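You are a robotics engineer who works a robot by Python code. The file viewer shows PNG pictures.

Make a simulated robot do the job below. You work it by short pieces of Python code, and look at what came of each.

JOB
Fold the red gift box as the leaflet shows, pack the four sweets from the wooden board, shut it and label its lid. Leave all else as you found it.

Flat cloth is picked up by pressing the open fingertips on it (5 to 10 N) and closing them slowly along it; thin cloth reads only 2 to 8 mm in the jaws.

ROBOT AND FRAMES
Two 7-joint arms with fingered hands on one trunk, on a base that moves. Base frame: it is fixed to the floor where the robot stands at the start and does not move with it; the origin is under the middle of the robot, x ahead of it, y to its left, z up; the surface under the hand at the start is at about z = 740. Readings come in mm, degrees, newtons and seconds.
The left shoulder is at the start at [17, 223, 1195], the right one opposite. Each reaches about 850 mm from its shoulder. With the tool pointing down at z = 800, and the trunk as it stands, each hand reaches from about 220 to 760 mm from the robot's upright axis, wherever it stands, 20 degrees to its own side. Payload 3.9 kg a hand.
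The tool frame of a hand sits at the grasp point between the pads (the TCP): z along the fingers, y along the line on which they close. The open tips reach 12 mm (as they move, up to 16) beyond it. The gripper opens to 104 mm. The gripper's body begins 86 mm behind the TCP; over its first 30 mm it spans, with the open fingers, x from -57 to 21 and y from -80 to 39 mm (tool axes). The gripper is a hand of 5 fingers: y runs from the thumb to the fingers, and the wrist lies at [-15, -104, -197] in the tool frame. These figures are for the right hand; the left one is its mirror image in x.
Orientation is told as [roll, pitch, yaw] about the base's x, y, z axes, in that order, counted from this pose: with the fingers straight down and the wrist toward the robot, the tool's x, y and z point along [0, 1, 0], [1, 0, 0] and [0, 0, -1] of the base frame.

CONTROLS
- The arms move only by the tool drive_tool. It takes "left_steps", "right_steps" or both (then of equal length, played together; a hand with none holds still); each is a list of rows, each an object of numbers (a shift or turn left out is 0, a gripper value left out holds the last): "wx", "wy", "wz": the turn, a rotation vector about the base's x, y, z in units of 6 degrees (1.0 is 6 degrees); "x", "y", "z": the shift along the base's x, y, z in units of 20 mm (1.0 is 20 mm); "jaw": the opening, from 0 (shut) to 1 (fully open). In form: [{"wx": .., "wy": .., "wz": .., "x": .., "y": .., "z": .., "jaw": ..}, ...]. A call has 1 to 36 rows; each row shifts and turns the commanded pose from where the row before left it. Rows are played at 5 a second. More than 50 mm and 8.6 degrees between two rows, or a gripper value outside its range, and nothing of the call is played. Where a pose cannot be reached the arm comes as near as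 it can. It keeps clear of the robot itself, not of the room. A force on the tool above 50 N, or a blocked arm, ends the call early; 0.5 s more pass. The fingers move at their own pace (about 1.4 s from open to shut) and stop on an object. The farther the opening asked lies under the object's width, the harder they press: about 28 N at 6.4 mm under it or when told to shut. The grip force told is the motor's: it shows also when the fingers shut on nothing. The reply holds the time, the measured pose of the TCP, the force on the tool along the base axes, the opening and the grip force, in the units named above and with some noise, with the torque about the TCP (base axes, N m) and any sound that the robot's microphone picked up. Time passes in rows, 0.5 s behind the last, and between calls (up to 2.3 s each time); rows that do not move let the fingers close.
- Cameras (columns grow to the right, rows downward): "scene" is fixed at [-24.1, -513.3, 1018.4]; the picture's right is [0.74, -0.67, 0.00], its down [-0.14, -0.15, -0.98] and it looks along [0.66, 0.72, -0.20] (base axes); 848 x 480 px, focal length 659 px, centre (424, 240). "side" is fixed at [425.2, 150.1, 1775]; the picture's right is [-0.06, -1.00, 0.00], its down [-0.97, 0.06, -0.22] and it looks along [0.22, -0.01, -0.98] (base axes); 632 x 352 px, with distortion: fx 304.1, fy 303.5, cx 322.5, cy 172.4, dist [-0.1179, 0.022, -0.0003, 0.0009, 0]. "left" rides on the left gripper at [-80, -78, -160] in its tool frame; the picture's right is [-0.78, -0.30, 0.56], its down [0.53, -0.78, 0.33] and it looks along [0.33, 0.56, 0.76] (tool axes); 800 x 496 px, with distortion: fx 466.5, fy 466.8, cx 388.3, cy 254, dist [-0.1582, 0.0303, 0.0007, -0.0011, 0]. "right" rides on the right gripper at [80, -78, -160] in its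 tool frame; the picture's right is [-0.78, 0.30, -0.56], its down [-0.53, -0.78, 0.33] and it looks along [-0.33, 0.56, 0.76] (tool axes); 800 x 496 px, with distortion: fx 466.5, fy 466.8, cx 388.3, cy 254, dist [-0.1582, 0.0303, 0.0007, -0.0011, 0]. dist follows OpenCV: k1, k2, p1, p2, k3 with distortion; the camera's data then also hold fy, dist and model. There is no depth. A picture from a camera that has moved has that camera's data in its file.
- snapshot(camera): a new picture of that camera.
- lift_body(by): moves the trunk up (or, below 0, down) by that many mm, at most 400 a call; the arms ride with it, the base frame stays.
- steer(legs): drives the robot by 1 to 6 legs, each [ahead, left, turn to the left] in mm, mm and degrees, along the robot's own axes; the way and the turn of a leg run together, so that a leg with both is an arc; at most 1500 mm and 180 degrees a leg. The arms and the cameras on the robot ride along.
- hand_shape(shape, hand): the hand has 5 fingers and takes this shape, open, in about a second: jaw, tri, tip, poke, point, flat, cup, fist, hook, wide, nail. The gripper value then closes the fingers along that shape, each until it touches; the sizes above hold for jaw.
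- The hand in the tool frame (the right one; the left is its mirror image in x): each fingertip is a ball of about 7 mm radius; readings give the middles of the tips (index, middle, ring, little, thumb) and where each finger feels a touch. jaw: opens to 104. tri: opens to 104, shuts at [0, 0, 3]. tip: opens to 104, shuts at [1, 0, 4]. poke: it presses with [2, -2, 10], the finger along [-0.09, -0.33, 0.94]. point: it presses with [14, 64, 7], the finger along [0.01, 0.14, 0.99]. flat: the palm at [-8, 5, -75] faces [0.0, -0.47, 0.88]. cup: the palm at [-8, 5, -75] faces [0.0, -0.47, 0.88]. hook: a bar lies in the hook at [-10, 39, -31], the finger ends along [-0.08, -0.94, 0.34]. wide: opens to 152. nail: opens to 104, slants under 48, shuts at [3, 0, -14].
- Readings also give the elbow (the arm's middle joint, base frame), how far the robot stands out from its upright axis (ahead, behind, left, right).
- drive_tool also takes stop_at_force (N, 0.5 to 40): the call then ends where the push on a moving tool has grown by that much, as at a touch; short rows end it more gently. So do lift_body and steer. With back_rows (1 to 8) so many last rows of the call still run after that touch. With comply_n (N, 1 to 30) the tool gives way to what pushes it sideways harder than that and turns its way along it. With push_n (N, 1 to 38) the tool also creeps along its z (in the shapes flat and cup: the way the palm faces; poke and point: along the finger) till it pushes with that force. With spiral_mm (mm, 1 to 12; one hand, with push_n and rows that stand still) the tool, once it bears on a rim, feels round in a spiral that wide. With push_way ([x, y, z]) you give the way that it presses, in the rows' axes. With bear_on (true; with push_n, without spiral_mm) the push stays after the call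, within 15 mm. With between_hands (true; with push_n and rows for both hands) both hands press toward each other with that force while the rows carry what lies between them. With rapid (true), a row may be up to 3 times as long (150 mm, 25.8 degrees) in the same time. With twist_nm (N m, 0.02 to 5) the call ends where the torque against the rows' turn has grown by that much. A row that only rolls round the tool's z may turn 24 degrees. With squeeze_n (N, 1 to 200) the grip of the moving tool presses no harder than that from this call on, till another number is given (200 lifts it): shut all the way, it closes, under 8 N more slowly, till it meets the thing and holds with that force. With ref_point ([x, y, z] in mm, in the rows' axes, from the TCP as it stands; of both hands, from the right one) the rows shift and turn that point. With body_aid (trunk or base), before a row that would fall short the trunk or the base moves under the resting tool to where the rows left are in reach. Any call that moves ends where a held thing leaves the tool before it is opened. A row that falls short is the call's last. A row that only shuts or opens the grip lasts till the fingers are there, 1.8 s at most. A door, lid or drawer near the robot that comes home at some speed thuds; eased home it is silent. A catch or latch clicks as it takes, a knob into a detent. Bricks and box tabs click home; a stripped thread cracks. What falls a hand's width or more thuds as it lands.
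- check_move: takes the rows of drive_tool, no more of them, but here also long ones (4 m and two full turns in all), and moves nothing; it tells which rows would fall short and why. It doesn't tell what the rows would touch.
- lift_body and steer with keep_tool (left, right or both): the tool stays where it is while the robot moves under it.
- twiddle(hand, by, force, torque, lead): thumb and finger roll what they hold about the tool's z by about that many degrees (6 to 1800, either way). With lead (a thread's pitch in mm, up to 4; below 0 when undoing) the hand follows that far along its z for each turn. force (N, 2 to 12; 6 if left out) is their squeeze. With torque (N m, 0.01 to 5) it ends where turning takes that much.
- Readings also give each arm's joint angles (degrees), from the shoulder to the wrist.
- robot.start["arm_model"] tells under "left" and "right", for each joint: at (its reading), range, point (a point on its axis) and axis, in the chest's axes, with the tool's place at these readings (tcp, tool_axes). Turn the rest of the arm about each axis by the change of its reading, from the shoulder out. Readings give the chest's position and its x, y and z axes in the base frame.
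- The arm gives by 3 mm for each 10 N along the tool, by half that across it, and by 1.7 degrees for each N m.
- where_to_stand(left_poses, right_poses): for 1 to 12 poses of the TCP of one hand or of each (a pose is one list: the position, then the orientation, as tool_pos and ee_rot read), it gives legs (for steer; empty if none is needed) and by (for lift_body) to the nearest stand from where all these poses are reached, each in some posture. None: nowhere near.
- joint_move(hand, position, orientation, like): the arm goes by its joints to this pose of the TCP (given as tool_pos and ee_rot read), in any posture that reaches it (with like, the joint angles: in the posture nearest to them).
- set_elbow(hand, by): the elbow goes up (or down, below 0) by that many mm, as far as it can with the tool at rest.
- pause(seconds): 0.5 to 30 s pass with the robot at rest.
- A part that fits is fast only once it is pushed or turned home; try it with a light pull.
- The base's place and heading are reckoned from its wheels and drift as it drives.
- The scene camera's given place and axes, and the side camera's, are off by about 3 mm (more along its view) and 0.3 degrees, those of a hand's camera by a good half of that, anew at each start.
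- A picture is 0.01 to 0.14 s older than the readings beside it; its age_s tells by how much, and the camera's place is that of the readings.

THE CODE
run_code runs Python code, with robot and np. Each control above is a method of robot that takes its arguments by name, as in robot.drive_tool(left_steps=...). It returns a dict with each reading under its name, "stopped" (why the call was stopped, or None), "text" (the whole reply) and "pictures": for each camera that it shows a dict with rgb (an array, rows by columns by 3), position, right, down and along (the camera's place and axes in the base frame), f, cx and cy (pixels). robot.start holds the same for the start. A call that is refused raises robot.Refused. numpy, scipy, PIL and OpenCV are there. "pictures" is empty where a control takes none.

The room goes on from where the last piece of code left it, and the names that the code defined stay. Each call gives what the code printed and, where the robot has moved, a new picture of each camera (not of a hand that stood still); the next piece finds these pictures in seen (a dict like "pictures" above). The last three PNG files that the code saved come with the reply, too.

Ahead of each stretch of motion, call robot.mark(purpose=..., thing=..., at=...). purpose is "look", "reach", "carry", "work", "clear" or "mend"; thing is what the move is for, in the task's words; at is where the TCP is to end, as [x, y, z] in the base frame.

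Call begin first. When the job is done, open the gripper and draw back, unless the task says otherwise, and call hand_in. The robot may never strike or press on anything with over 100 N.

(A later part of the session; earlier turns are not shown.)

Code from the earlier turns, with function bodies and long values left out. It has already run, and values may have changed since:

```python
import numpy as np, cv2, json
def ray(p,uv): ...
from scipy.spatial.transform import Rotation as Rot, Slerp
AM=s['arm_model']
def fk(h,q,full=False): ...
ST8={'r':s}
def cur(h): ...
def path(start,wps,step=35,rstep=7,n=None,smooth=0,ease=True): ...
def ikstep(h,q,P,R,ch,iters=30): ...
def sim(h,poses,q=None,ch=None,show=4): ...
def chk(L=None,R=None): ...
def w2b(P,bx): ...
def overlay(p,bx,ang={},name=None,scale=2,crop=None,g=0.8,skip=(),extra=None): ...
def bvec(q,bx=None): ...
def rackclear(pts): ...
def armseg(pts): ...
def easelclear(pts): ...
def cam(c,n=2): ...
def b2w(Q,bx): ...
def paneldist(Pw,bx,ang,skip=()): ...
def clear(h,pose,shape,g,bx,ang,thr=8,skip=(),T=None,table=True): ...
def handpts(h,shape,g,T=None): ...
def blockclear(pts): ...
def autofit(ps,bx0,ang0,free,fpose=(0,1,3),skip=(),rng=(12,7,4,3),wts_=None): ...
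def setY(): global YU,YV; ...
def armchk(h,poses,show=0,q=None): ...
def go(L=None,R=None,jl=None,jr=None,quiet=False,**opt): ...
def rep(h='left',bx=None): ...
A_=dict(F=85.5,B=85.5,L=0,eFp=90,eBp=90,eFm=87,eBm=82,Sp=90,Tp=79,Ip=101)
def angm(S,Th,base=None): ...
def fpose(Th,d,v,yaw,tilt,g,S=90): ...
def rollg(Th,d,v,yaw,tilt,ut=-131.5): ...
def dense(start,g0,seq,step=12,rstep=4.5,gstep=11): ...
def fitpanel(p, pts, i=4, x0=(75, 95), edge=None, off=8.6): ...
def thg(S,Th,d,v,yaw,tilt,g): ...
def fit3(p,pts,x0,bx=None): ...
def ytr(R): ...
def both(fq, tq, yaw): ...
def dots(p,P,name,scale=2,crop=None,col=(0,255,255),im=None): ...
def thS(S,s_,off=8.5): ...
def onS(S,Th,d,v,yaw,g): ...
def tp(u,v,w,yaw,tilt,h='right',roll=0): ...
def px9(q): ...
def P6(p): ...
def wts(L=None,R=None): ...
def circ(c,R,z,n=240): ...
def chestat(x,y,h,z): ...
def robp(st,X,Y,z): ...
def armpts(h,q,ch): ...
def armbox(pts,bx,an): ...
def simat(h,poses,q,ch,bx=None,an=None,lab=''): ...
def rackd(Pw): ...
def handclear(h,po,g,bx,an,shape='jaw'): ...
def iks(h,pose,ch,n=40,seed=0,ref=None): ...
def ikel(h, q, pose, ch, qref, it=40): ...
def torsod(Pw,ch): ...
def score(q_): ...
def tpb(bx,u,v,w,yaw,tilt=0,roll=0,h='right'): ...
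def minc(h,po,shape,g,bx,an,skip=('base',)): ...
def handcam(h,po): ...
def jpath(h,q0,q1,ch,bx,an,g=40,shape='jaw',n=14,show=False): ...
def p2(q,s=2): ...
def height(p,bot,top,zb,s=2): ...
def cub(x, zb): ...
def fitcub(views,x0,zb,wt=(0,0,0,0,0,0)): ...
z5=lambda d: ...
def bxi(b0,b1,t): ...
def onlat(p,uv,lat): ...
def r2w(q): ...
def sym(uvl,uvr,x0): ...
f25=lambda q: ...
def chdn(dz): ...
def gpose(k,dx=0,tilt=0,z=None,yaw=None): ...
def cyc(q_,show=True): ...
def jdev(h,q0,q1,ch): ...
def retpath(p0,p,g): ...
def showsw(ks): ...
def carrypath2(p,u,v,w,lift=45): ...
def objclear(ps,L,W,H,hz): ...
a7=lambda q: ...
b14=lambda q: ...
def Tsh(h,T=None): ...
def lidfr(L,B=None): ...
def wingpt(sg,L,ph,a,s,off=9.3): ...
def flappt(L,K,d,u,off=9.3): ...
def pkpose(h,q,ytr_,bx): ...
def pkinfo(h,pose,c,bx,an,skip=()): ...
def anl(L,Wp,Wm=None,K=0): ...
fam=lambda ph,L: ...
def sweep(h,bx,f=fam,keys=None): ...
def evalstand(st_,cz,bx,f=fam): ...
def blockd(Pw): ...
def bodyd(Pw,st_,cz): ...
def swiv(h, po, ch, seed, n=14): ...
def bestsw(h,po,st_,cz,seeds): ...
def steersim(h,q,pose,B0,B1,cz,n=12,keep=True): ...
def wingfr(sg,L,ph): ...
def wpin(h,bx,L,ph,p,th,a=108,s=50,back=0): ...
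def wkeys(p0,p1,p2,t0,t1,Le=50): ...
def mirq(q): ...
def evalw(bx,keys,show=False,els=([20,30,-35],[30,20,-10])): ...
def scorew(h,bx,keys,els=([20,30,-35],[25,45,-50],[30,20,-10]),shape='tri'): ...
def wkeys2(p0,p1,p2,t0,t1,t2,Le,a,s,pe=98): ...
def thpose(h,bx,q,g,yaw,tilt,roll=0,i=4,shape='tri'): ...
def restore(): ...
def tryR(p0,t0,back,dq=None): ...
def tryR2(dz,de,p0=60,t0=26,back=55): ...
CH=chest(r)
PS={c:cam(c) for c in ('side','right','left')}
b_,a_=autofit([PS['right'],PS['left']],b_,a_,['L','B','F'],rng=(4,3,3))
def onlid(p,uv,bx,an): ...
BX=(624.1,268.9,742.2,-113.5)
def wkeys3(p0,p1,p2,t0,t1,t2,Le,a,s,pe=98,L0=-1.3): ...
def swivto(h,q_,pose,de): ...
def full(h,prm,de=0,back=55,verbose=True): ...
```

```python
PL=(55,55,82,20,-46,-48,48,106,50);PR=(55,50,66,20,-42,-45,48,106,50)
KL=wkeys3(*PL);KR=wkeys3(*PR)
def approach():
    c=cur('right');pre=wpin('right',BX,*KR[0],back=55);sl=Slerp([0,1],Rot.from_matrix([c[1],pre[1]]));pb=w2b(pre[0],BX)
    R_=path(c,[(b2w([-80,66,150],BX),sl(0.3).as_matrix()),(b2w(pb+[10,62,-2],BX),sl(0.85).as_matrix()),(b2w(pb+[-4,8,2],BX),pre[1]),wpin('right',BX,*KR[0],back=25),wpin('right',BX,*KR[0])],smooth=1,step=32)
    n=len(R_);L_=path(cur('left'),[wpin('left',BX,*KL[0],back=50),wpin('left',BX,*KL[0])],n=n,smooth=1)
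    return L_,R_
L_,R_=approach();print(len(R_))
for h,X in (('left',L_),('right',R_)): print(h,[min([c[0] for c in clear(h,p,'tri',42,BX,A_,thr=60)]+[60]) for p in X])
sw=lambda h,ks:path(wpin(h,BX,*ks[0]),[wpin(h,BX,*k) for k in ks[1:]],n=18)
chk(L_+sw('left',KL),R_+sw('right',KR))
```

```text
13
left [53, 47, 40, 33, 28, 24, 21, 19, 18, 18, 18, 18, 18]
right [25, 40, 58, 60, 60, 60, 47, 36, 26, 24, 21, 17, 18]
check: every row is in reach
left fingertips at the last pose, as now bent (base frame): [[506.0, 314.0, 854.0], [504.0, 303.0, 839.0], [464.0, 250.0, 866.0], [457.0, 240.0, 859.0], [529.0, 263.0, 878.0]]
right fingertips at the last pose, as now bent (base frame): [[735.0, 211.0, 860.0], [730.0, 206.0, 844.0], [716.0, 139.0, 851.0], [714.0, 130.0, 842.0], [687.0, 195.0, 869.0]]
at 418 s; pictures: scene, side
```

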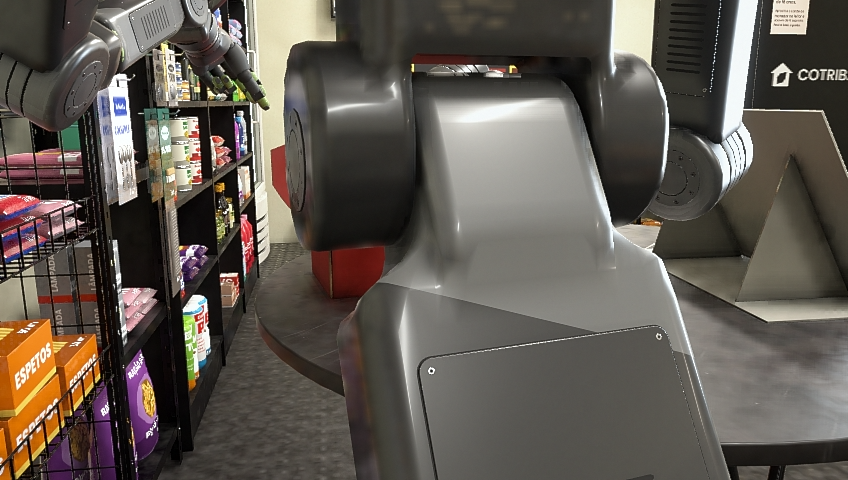

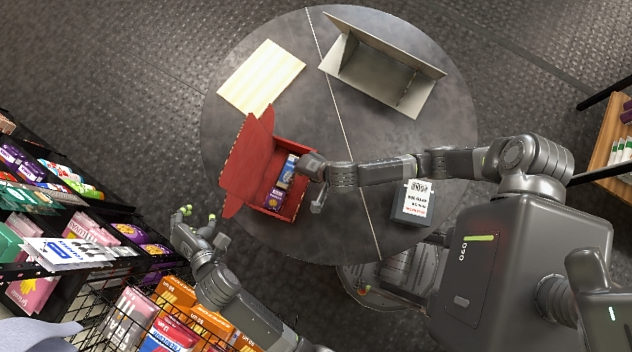

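```python
robot.mark(purpose='reach',thing="the two wings of the box's lid",at=R_[-1][0].round().tolist())
n=len(R_);j=[44/104]*(n-2)+[36/104,26/104,0.0]
r=go(L=L_+[L_[-1]],R=R_+[R_[-1]],jl=j,jr=j,squeeze_n=7);rep('right');rep('left')
PS={c:cam(c) for c in ('side','right','left')}
b_,a_=autofit([PS['right'],PS['left']],BX,dict(A_,Wp=5,Wm=5),['L','Wp','Wm'])
overlay(PS['left'],b_,a_,'a.png',2);overlay(PS['right'],b_,a_,'c.png',2)
```

```text
t 424.0 stopped None
  left [511.1, 418.2, 929.0] [-35.8, -11.2, 78.2] F [0.8, -0.8, 0.4] gap 0.0 gf 6.9 q [33.0, 12.0, -32.0, 80.0, 19.0, -44.0, 51.0]
  right [810.6, 287.3, 928.9] [35.4, -11.7, 55.0] F [-1.3, -0.4, -0.2] gap 1.7 gf 6.8 q [24.0, 25.0, -3.0, 79.0, 50.0, -49.0, 13.0]
  > left_touch: [[-9.3, 3.1, -14.8], [9.1, -0.8, 2.5], -, -, [0.5, -4.9, 3.7]]
  > right_touch: [[9.2, 0.3, 3.3], [-8.2, 1.8, 0.8], -, -, [1.1, -2.9, 3.8]]
  > left joints allow a turn about the tool's z of: [30.0, -120.0]
  > right joints allow a turn about the tool's z of: [130.0, -70.0]
  > stops so far: 2, the hardest at 54 N
left F [-1.05  0.41  0.4 ] M [ 0.07 -0.01 -0.05] tcp [163.2 -91.9 186.8]
right F [ 1.03  0.89 -0.2 ] M [0.02 0.02 0.01] tcp [-163.7  -91.2  186.7]
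 y [ 5.   7.8 -6.8 -6.9 -7.6] tips [[-155.1, -97.6, 189.6], [-171.5, -99.0, 180.8], [-217.3, -66.0, 221.0], [-227.6, -64.3, 218.7], [-160.7, -84.5, 184.0]]
 touch [[9.2, 0.3, 3.3], [-8.2, 1.8, 0.8], None, None, [1.1, -2.9, 3.8]]
left F [-1.05  0.41  0.4 ] M [ 0.07 -0.01 -0.05] tcp [163.2 -91.9 186.8]
right F [ 1.03  0.89 -0.2 ] M [0.02 0.02 0.01] tcp [-163.7  -91.2  186.7]
 y [  4.1   4.   -5.7  -5.6 -10.5] tips [[154.0, -97.8, 188.0], [168.9, -96.4, 179.3], [217.0, -67.6, 222.1], [229.7, -65.5, 220.2], [159.1, -82.6, 182.7]]
 touch [[-9.3, 3.1, -14.8], [9.1, -0.8, 2.5], None, None, [0.5, -4.9, 3.7]]
pose [ 632.8  282.2  742.2 -113.8    0.     0. ] {'L': 6.2, 'Wp': 11.5, 'Wm': 9.9} sd [0.4 0.7 0.4 0.3 2.4 2.7] n [41, 40] med 0.78
at 424 s; pictures: scene, right, left, side, a.png, c.png
```

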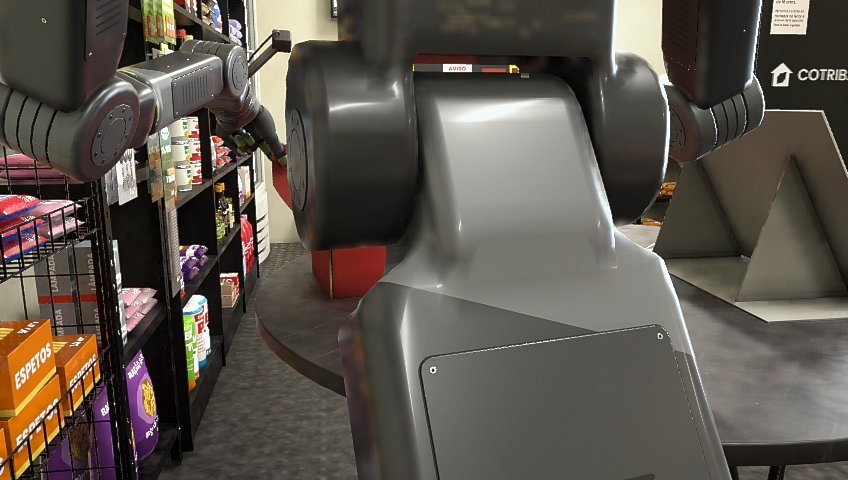

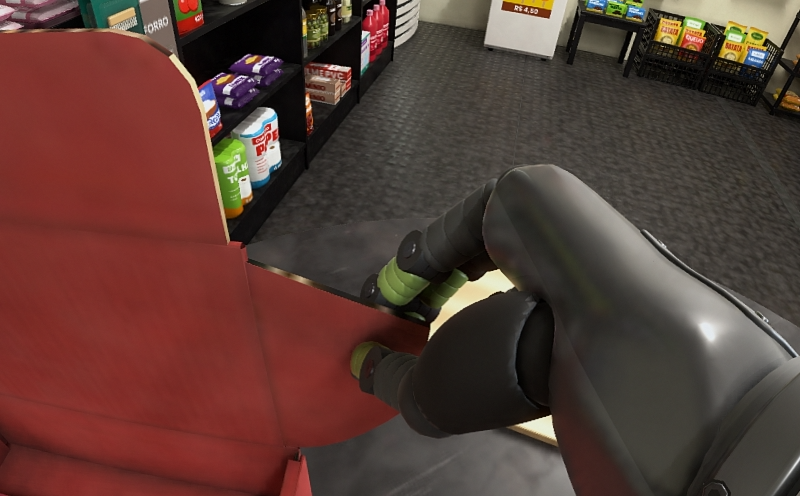

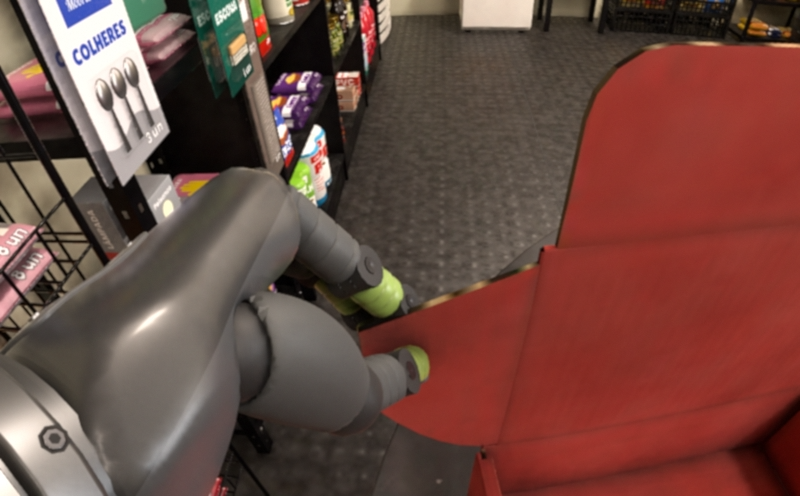

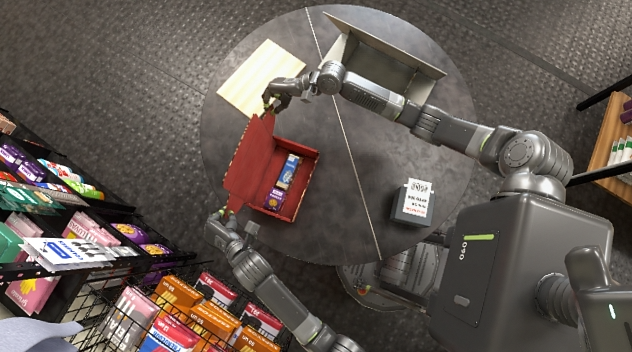

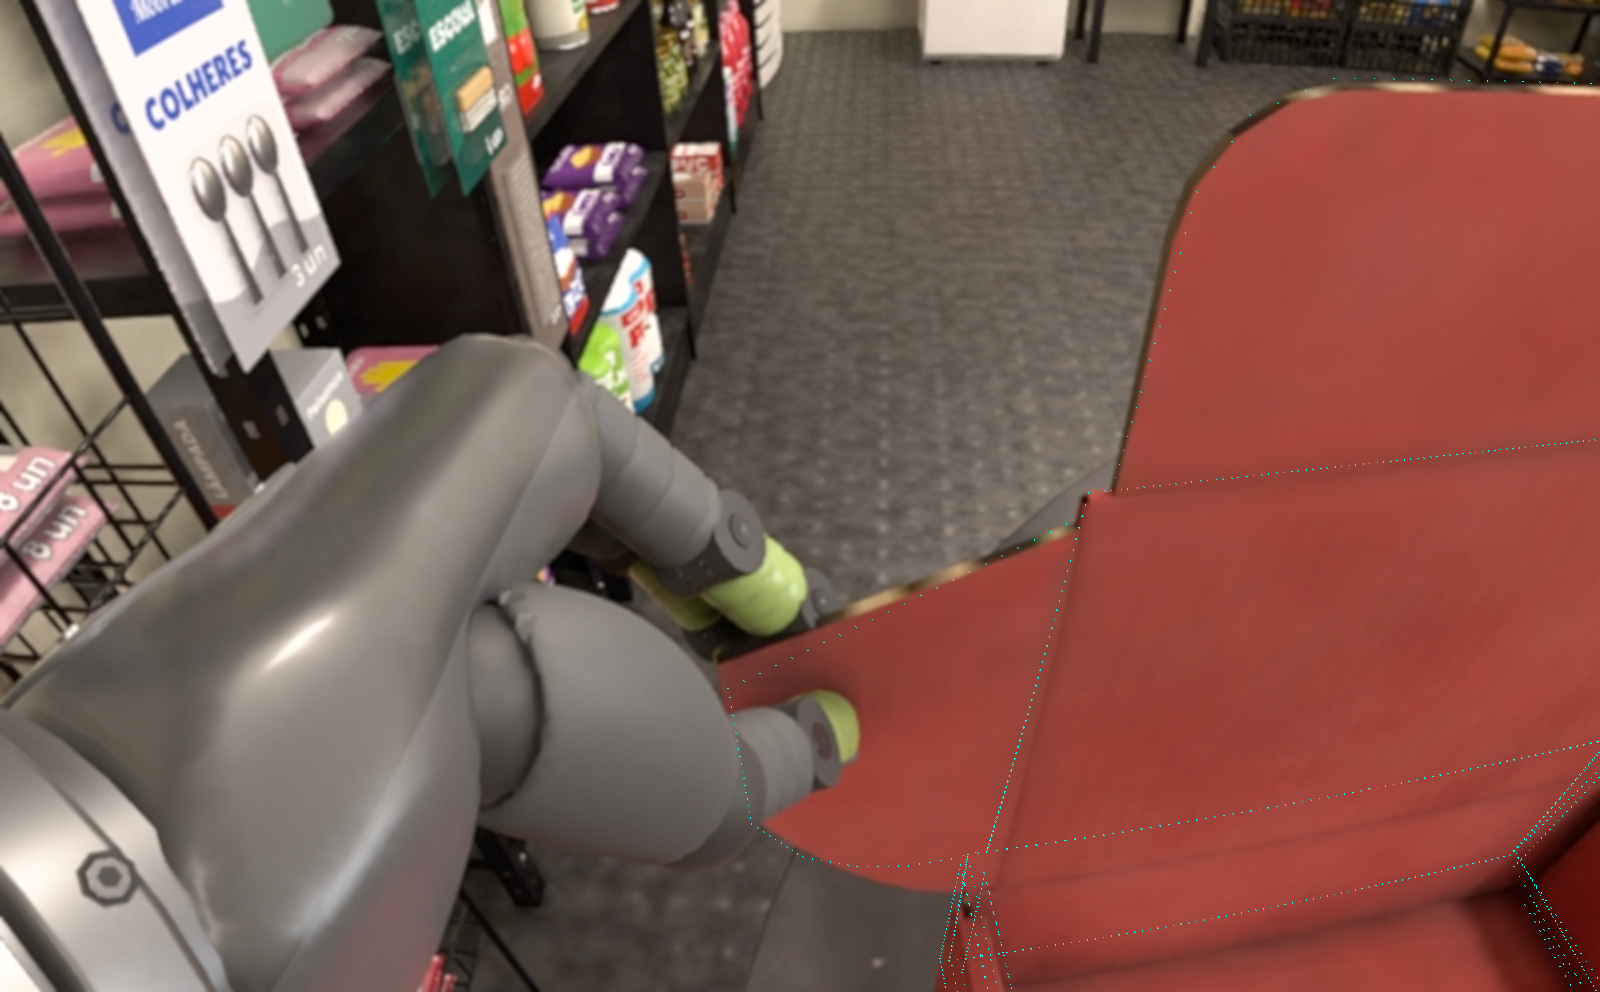

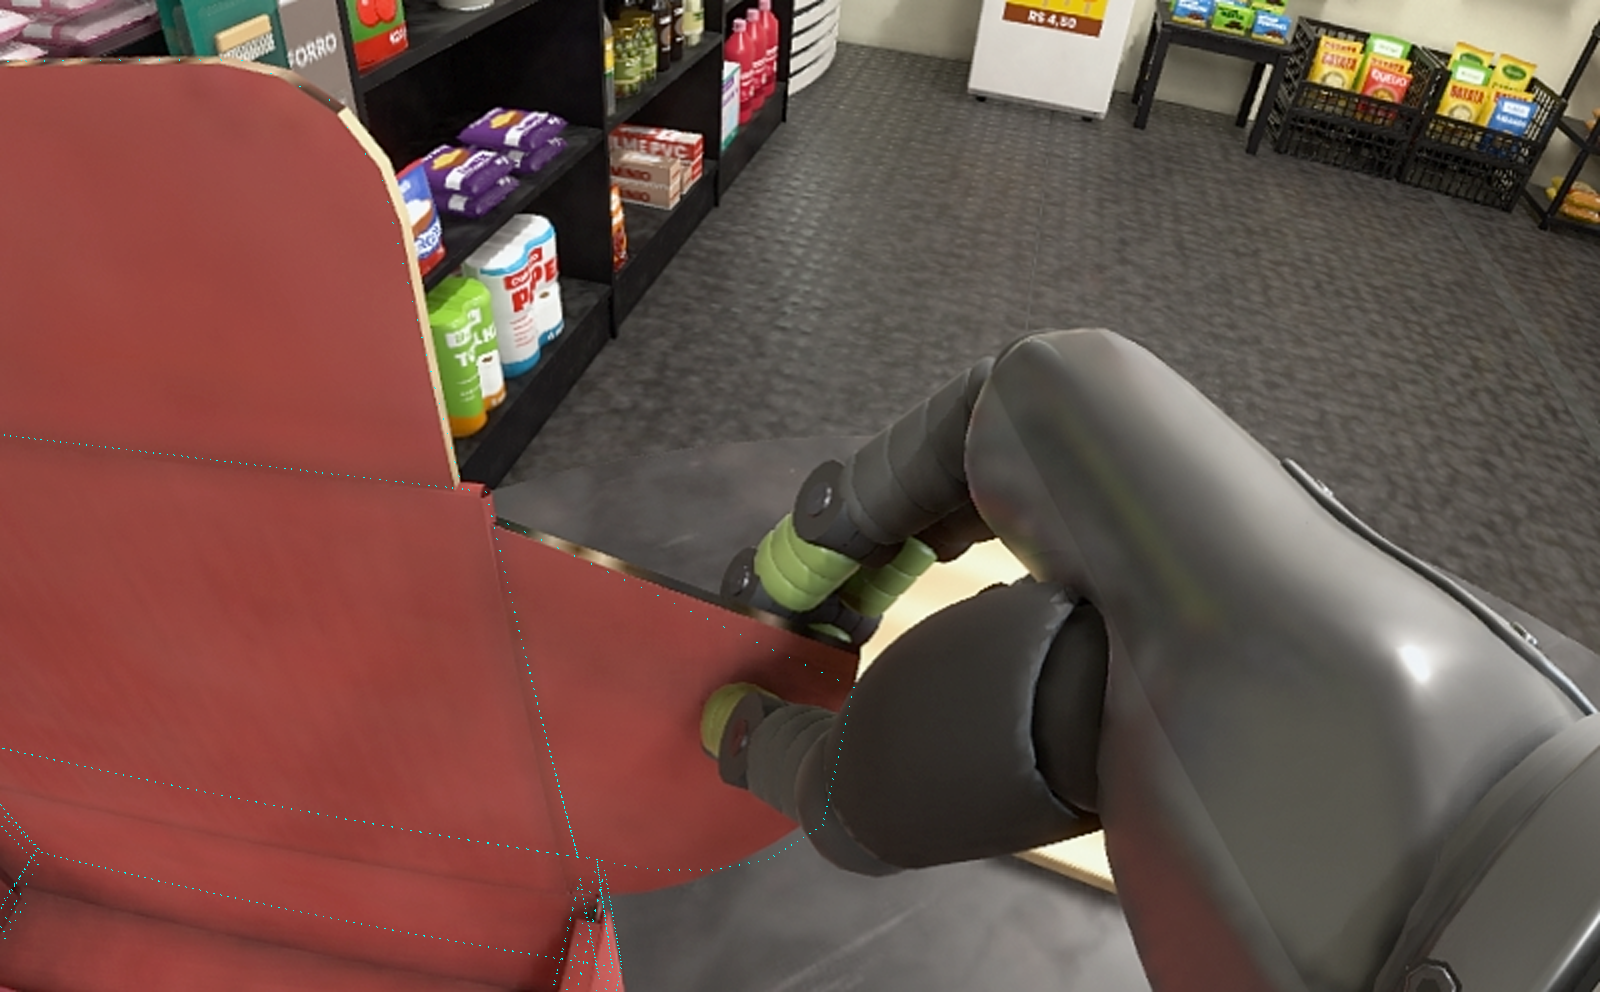

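```python
b_,a_=autofit([PS['right'],PS['left']],BX,dict(A_,Wp=2,Wm=2),['L','Wp','Wm'],fpose=())
F0={'right':(107.5,51.0),'left':(106.0,49.5)}
def wfing(h,bx,L,ph,p,th,g,a0=None,s0_=None,off=8.6):
    sg=1 if h=='left' else -1;O,e,t,m=wingfr(sg,L,ph);R=wpin(h,bx,L,ph,p,th)[1];ro=7.3*np.radians(20-th)
    a0=F0[h][0] if a0 is None else a0;s0_=F0[h][1] if s0_ is None else s0_
    c=O+(a0-ro*np.sin(np.radians(53)))*e+(s0_-ro*np.cos(np.radians(53)))*t+off*m
    return (b2w(c,bx)-R@np.array([0,g/2+6.5,3.6]),R)
def thclear(h,po,g,bx,an):
    P,Rr,N=handpts(h,'tri',g);d=paneldist(po[0]+P@po[1].T,bx,an)['Wp' if h=='left' else 'Wm'];k=np.isin(N,['th','thbase'])
    sg=1 if h=='left' else -1;O,e,t,m=wingfr(sg,an['L'],an['Wp']);side=(w2b(po[0]+P[k][-1]@po[1].T,bx)-O)@m
    return (d-Rr-1.5)[k].min() if side<0 else -9
def gneed(h,L,ph,p,th,mg=1.0):
    for g in np.arange(0,70,1.):
        if thclear(h,wfing(h,BX,L,ph,p,th,g),g,BX,anl(L,ph))>=mg: return g
for h,P_ in (('left',PL),('right',PR)):
    print(h,[(round(k[1]),round(k[3]),gneed(h,*k[:4])) for k in wkeys3(*P_)])
    for k in wkeys3(*P_)[5::2]:
        g=gneed(h,*k[:4])+3;print('   ',k[0],[[c for c in clear(h,wfing(h,BX,*k[:4],g),'tri',g,BX,anl(k[0],98,K=kk),thr=12) if c[2] not in('Wp','Wm')][:3] for kk in ((0,) if h=='left' or k[0]<48 else (0,60,70))])
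    print('   start offset',(w2b(wfing(h,BX,*wkeys3(*P_)[0][:4],1)[0],BX)-w2b(cur(h)[0],BX)).round(1))
```

```text
pose [ 624.1  268.9  742.2 -113.5    0.     0. ] {'L': 2.2, 'Wp': -7.1, 'Wm': -4.6} sd [0.2 0.9 0.8] n [27, 33] med 1.98
left [(0, 20, np.float64(6.0)), (20, 7, np.float64(5.0)), (39, -6, np.float64(6.0)), (59, -20, np.float64(8.0)), (78, -33, np.float64(17.0)), (98, -46, np.float64(24.0)), (98, -46, np.float64(24.0)), (98, -47, np.float64(24.0)), (98, -48, np.float64(25.0)), (98, -48, np.float64(25.0))]
    3.0 [[]]
    25.5 [[]]
    48 [[]]
   start offset [-1.1 -1.4 -2.6]
right [(0, 20, np.float64(6.0)), (20, 8, np.float64(5.0)), (39, -5, np.float64(6.0)), (59, -17, np.float64(7.0)), (78, -30, np.float64(14.0)), (98, -42, np.float64(22.0)), (98, -43, np.float64(22.0)), (98, -44, np.float64(22.0)), (98, -44, np.float64(22.0)), (98, -45, np.float64(22.0))]
    3.0 [[]]
    25.5 [[]]
    48 [[(6, 'f3', 'Sm'), (6, 'f3', 'Tm'), (10, 'f3', 'eFm')], [(6, 'f3', 'Sm'), (6, 'f3', 'Tm'), (10, 'f3', 'eFm')], [(2, 'th', 'K'), (6, 'f3', 'Sm'), (6, 'f3', 'Tm')]]
   start offset [ 0.1 -2.1 -1. ]
at 424 s; pictures: none, as the robot has not moved
```

```python
autofit([PS['side']],BX,A_,[])
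overlay(PS['right'],BX,dict(A_,Wp=0,Wm=0),'c.png',2)
F0={'right':(108.5,51.0),'left':(108.5,50.6)}
def foldrows(h,P_,fs,pe=99):
    p0,p1,p2_,t0,t1=P_[:5];ps=[];gs=[]
    for f in fs:
        L=-1.3+4.3*f;ph=pe*f;p=p0+(p1-p0)*f;th=t0+(t1-t0)*f
        g=1.5 if th>-14 else gneed(h,L,ph,p,th)+1
        ps.append(wfing(h,BX,L,ph,p,th,g));gs.append(0 if th>-14 else g/104)
    return ps,gs
fs=np.r_[0.04,0.1,np.linspace(0.175,0.925,11),0.975,1]
L_,jl=foldrows('left',PL,fs);R_,jr=foldrows('right',PR,fs)
print(np.round(np.array(jl)*104),np.round(np.array(jr)*104))
for h,X in (('left',L_),('right',R_)):
    print(h,[w2b(p[0],BX).round().astype(int).tolist() for p in X]);armchk(h,X,show=7)
chk(L_,R_)
```

```text
pose [ 623.6  273.1  742.2 -114.6    0.     0. ] {} sd [0.4 0.5 0.3] n [306] med 0.5
[ 0.  0.  0.  0.  0.  0.  0.  7. 10. 13. 16. 19. 21. 23. 24.] [ 0.  0.  0.  0.  0.  0.  0.  7.  9. 11. 14. 17. 20. 21. 22.]
left [[163, -89, 187], [162, -84, 187], [161, -77, 188], [159, -70, 188], [156, -64, 189], [153, -58, 189], [148, -53, 189], [142, -46, 189], [136, -42, 190], [129, -38, 190], [122, -35, 191], [115, -32, 192], [109, -31, 192], [104, -31, 193], [102, -31, 193]]
left 0 [ 33.  11. -31.  81.  16. -47.  53.] err 0 0 elbow [ 139.  115. 1009.]
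left 7 [ 30.  -4. -24.  86.  -4. -80.  84.] err 0 0 elbow [211.  76. 999.]
left 14 [ 23. -14. -19.  89. -13. -81. 114.] err 0 0 elbow [250.  22. 990.]
left err 0.1 rack 218 easel 615 block 284 qend [ 23. -14. -19.  89. -13. -81. 114.] elbow [154. 139. 990.]
right [[-163, -89, 187], [-163, -84, 187], [-161, -77, 188], [-159, -70, 188], [-156, -64, 189], [-153, -58, 189], [-149, -52, 189], [-142, -46, 189], [-136, -41, 190], [-130, -37, 190], [-123, -34, 190], [-115, -32, 191], [-108, -30, 191], [-104, -30, 191], [-101, -30, 192]]
right 0 [ 24.  24.  -3.  80.  45. -50.  19.] err 0 0 elbow [ 707. -164. 1006.]
right 7 [ 21.  12.   2.  96.  12. -77.  64.] err 0 0 elbow [ 645. -147.  979.]
right 14 [ 16.  -3.   7. 103.  -2. -79.  91.] err 0 0 elbow [ 558. -137.  962.]
right err 0.1 rack 674 easel 176 block 134 qend [ 16.  -3.   7. 103.  -2. -79.  91.] elbow [ 120. -206.  962.]
check: every row is in reach
left fingertips at the last pose, as now bent (base frame): [[545.0, 347.0, 936.0], [541.0, 333.0, 926.0], [489.0, 301.0, 962.0], [482.0, 290.0, 959.0], [550.0, 332.0, 940.0]]
right fingertips at the last pose, as now bent (base frame): [[736.0, 264.0, 934.0], [731.0, 251.0, 922.0], [733.0, 191.0, 957.0], [730.0, 180.0, 953.0], [722.0, 257.0, 936.0]]
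at 424 s; pictures: scene, side, c.png
```

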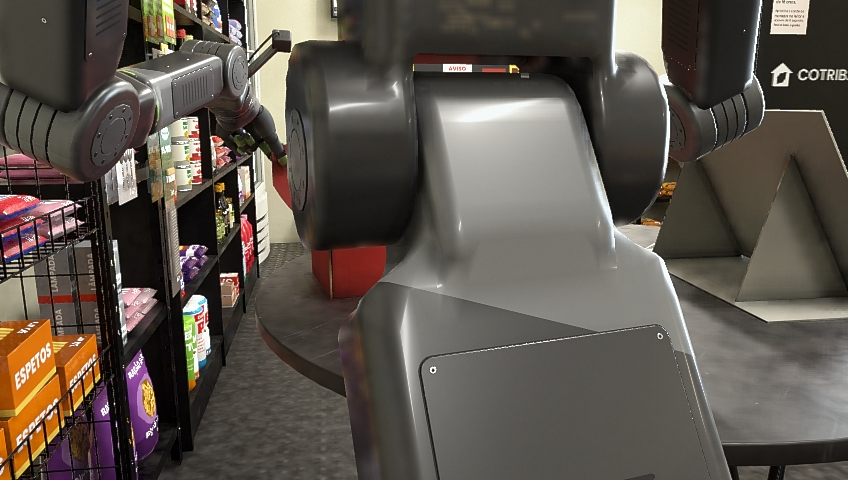

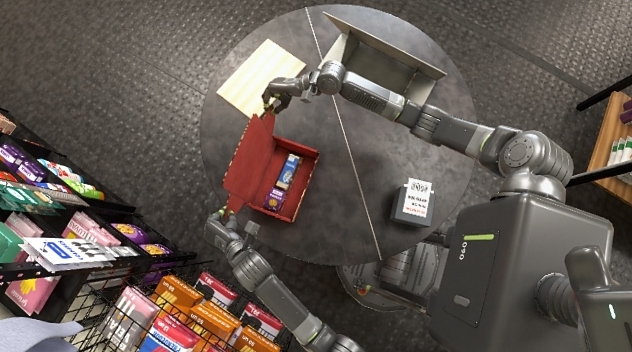

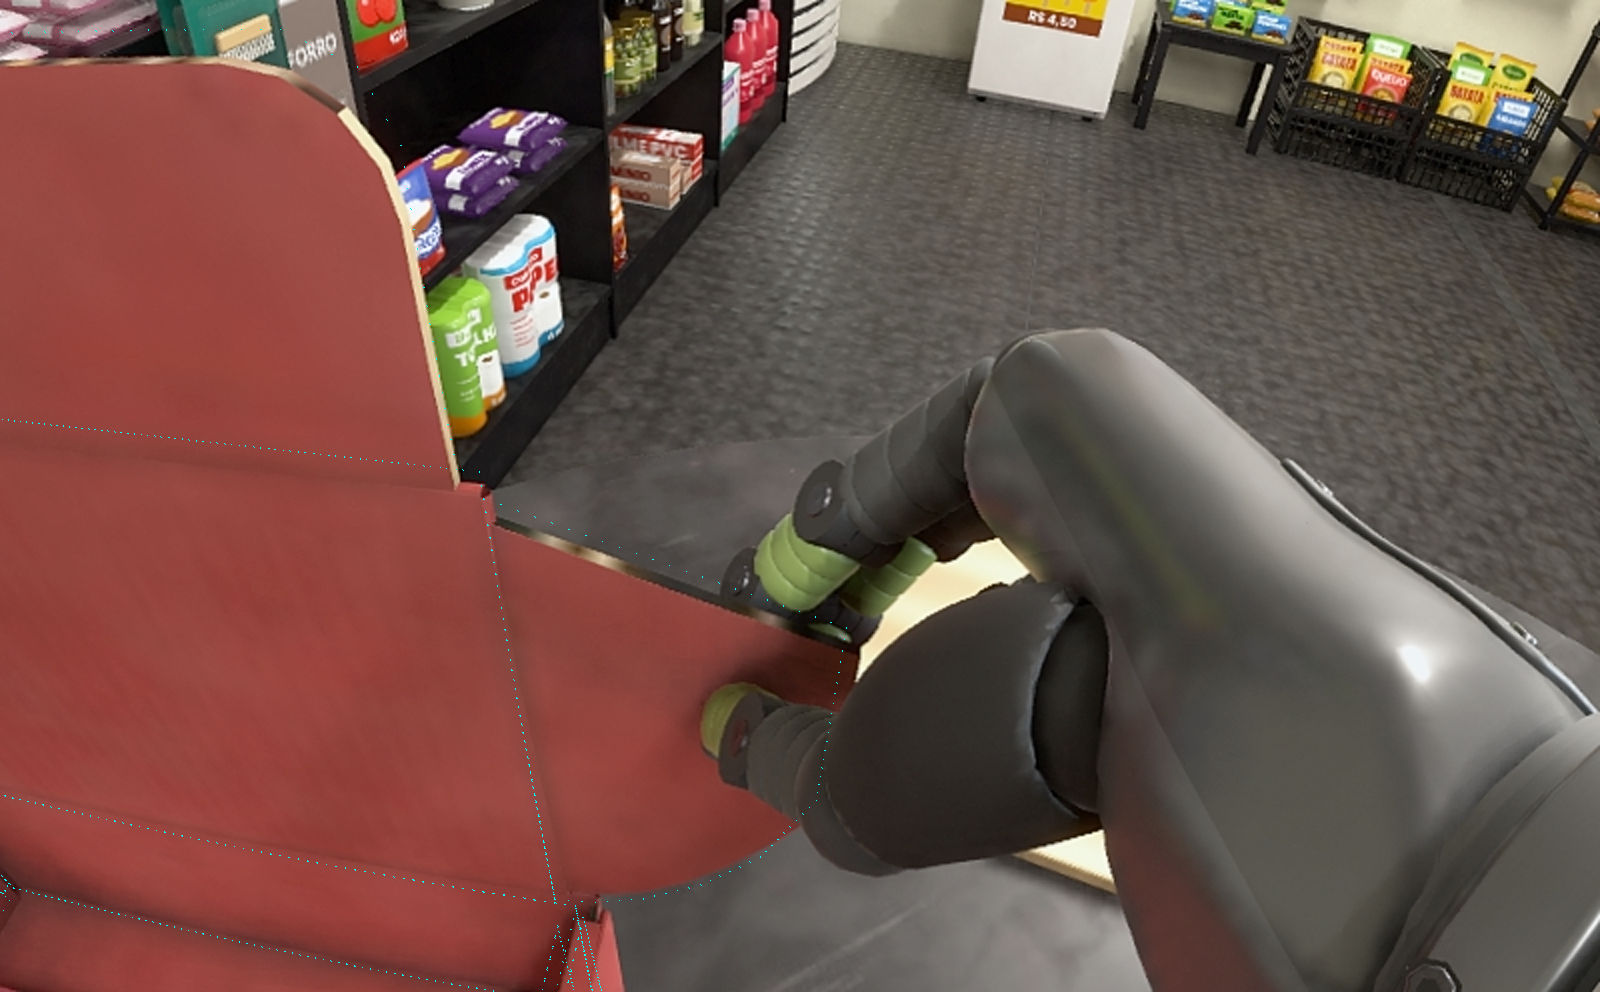

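```python
GL=[0]*7+[8,12,16,16,20,24,24,24];GR=[0]*7+[8,12,12,16,19.5,23,23,23]
def foldrows(h,P_,fs,G,pe=99):
    p0,p1,p2_,t0,t1=P_[:5];ps=[]
    gs=np.convolve(np.r_[G[0],G,G[-1]],[.25,.5,.25],'valid')
    for f,g in zip(fs,gs): ps.append(wfing(h,BX,-1.3+4.3*f,pe*f,p0+(p1-p0)*f,t0+(t1-t0)*f,max(g,1.5)))
    return ps
L_=foldrows('left',PL,fs,GL);R_=foldrows('right',PR,fs,GR)
robot.mark(purpose='work',thing="fold the lid's two wings inward",at=R_[-1][0].round().tolist())
r=go(L=L_,R=R_,jl=list(np.array(GL)/104),jr=list(np.array(GR)/104),squeeze_n=7);rep('right');rep('left')
PS={c:cam(c) for c in ('side','right','left')}
an=anl(3,99)
overlay(PS['left'],BX,an,'a.png',2);overlay(PS['right'],BX,an,'c.png',2);overlay(PS['side'],BX,an,'b.png',6,crop=(170,90,370,270))
```

```text
t 427.5 stopped None
  left [539.7, 339.3, 937.2] [-44.2, 35.8, 135.1] F [-6.0, 1.4, 1.6] gap 27.6 gf 6.7 q [34.0, 4.0, -41.0, 90.0, 5.0, -83.0, 136.0]
  right [732.9, 251.8, 937.9] [48.2, 30.4, -2.6] F [7.8, -1.3, 4.2] gap 27.3 gf 7.3 q [16.0, 14.0, -6.0, 104.0, 8.0, -79.0, 108.0]
  > left_touch: [-, [11.8, 21.8, 3.0], -, -, [-3.5, -18.0, 8.5]]
  > right_touch: [-, [-10.3, 24.5, 4.3], -, -, [1.3, -18.2, 10.0]]
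  > left joints allow a turn about the tool's z of: [110.0, -90.0]
  > right joints allow a turn about the tool's z of: [100.0, -360.0]
  > stops so far: 2, the hardest at 54 N
left F [6.06 1.11 1.6 ] M [-0.05 -0.06 -0.11] tcp [105.5 -30.9 195. ]
right F [-7.67 -1.92  4.2 ] M [0.02 0.29 0.28] tcp [-106.6  -27.7  195.7]
 y [ 12.9  28.1  -7.6  -8.  -16.7] tips [[-116.0, -39.3, 192.2], [-125.9, -33.9, 174.6], [-131.7, 27.1, 217.4], [-134.4, 40.4, 214.3], [-92.0, -22.0, 202.1]]
 touch [None, [-10.3, 24.5, 4.3], None, None, [1.3, -18.2, 10.0]]
left F [6.06 1.11 1.6 ] M [-0.05 -0.06 -0.11] tcp [105.5 -30.9 195. ]
right F [-7.67 -1.92  4.2 ] M [0.02 0.29 0.28] tcp [-106.6  -27.7  195.7]
 y [ 13.8  23.4  -6.4  -8.8 -16.6] tips [[115.3, -42.6, 190.1], [119.6, -33.5, 174.5], [136.1, 21.0, 219.2], [137.1, 33.4, 218.3], [91.5, -26.8, 203.3]]
 touch [None, [11.8, 21.8, 3.0], None, None, [-3.5, -18.0, 8.5]]
at 428 s; pictures: scene, right, left, side, a.png, c.png, b.png
```

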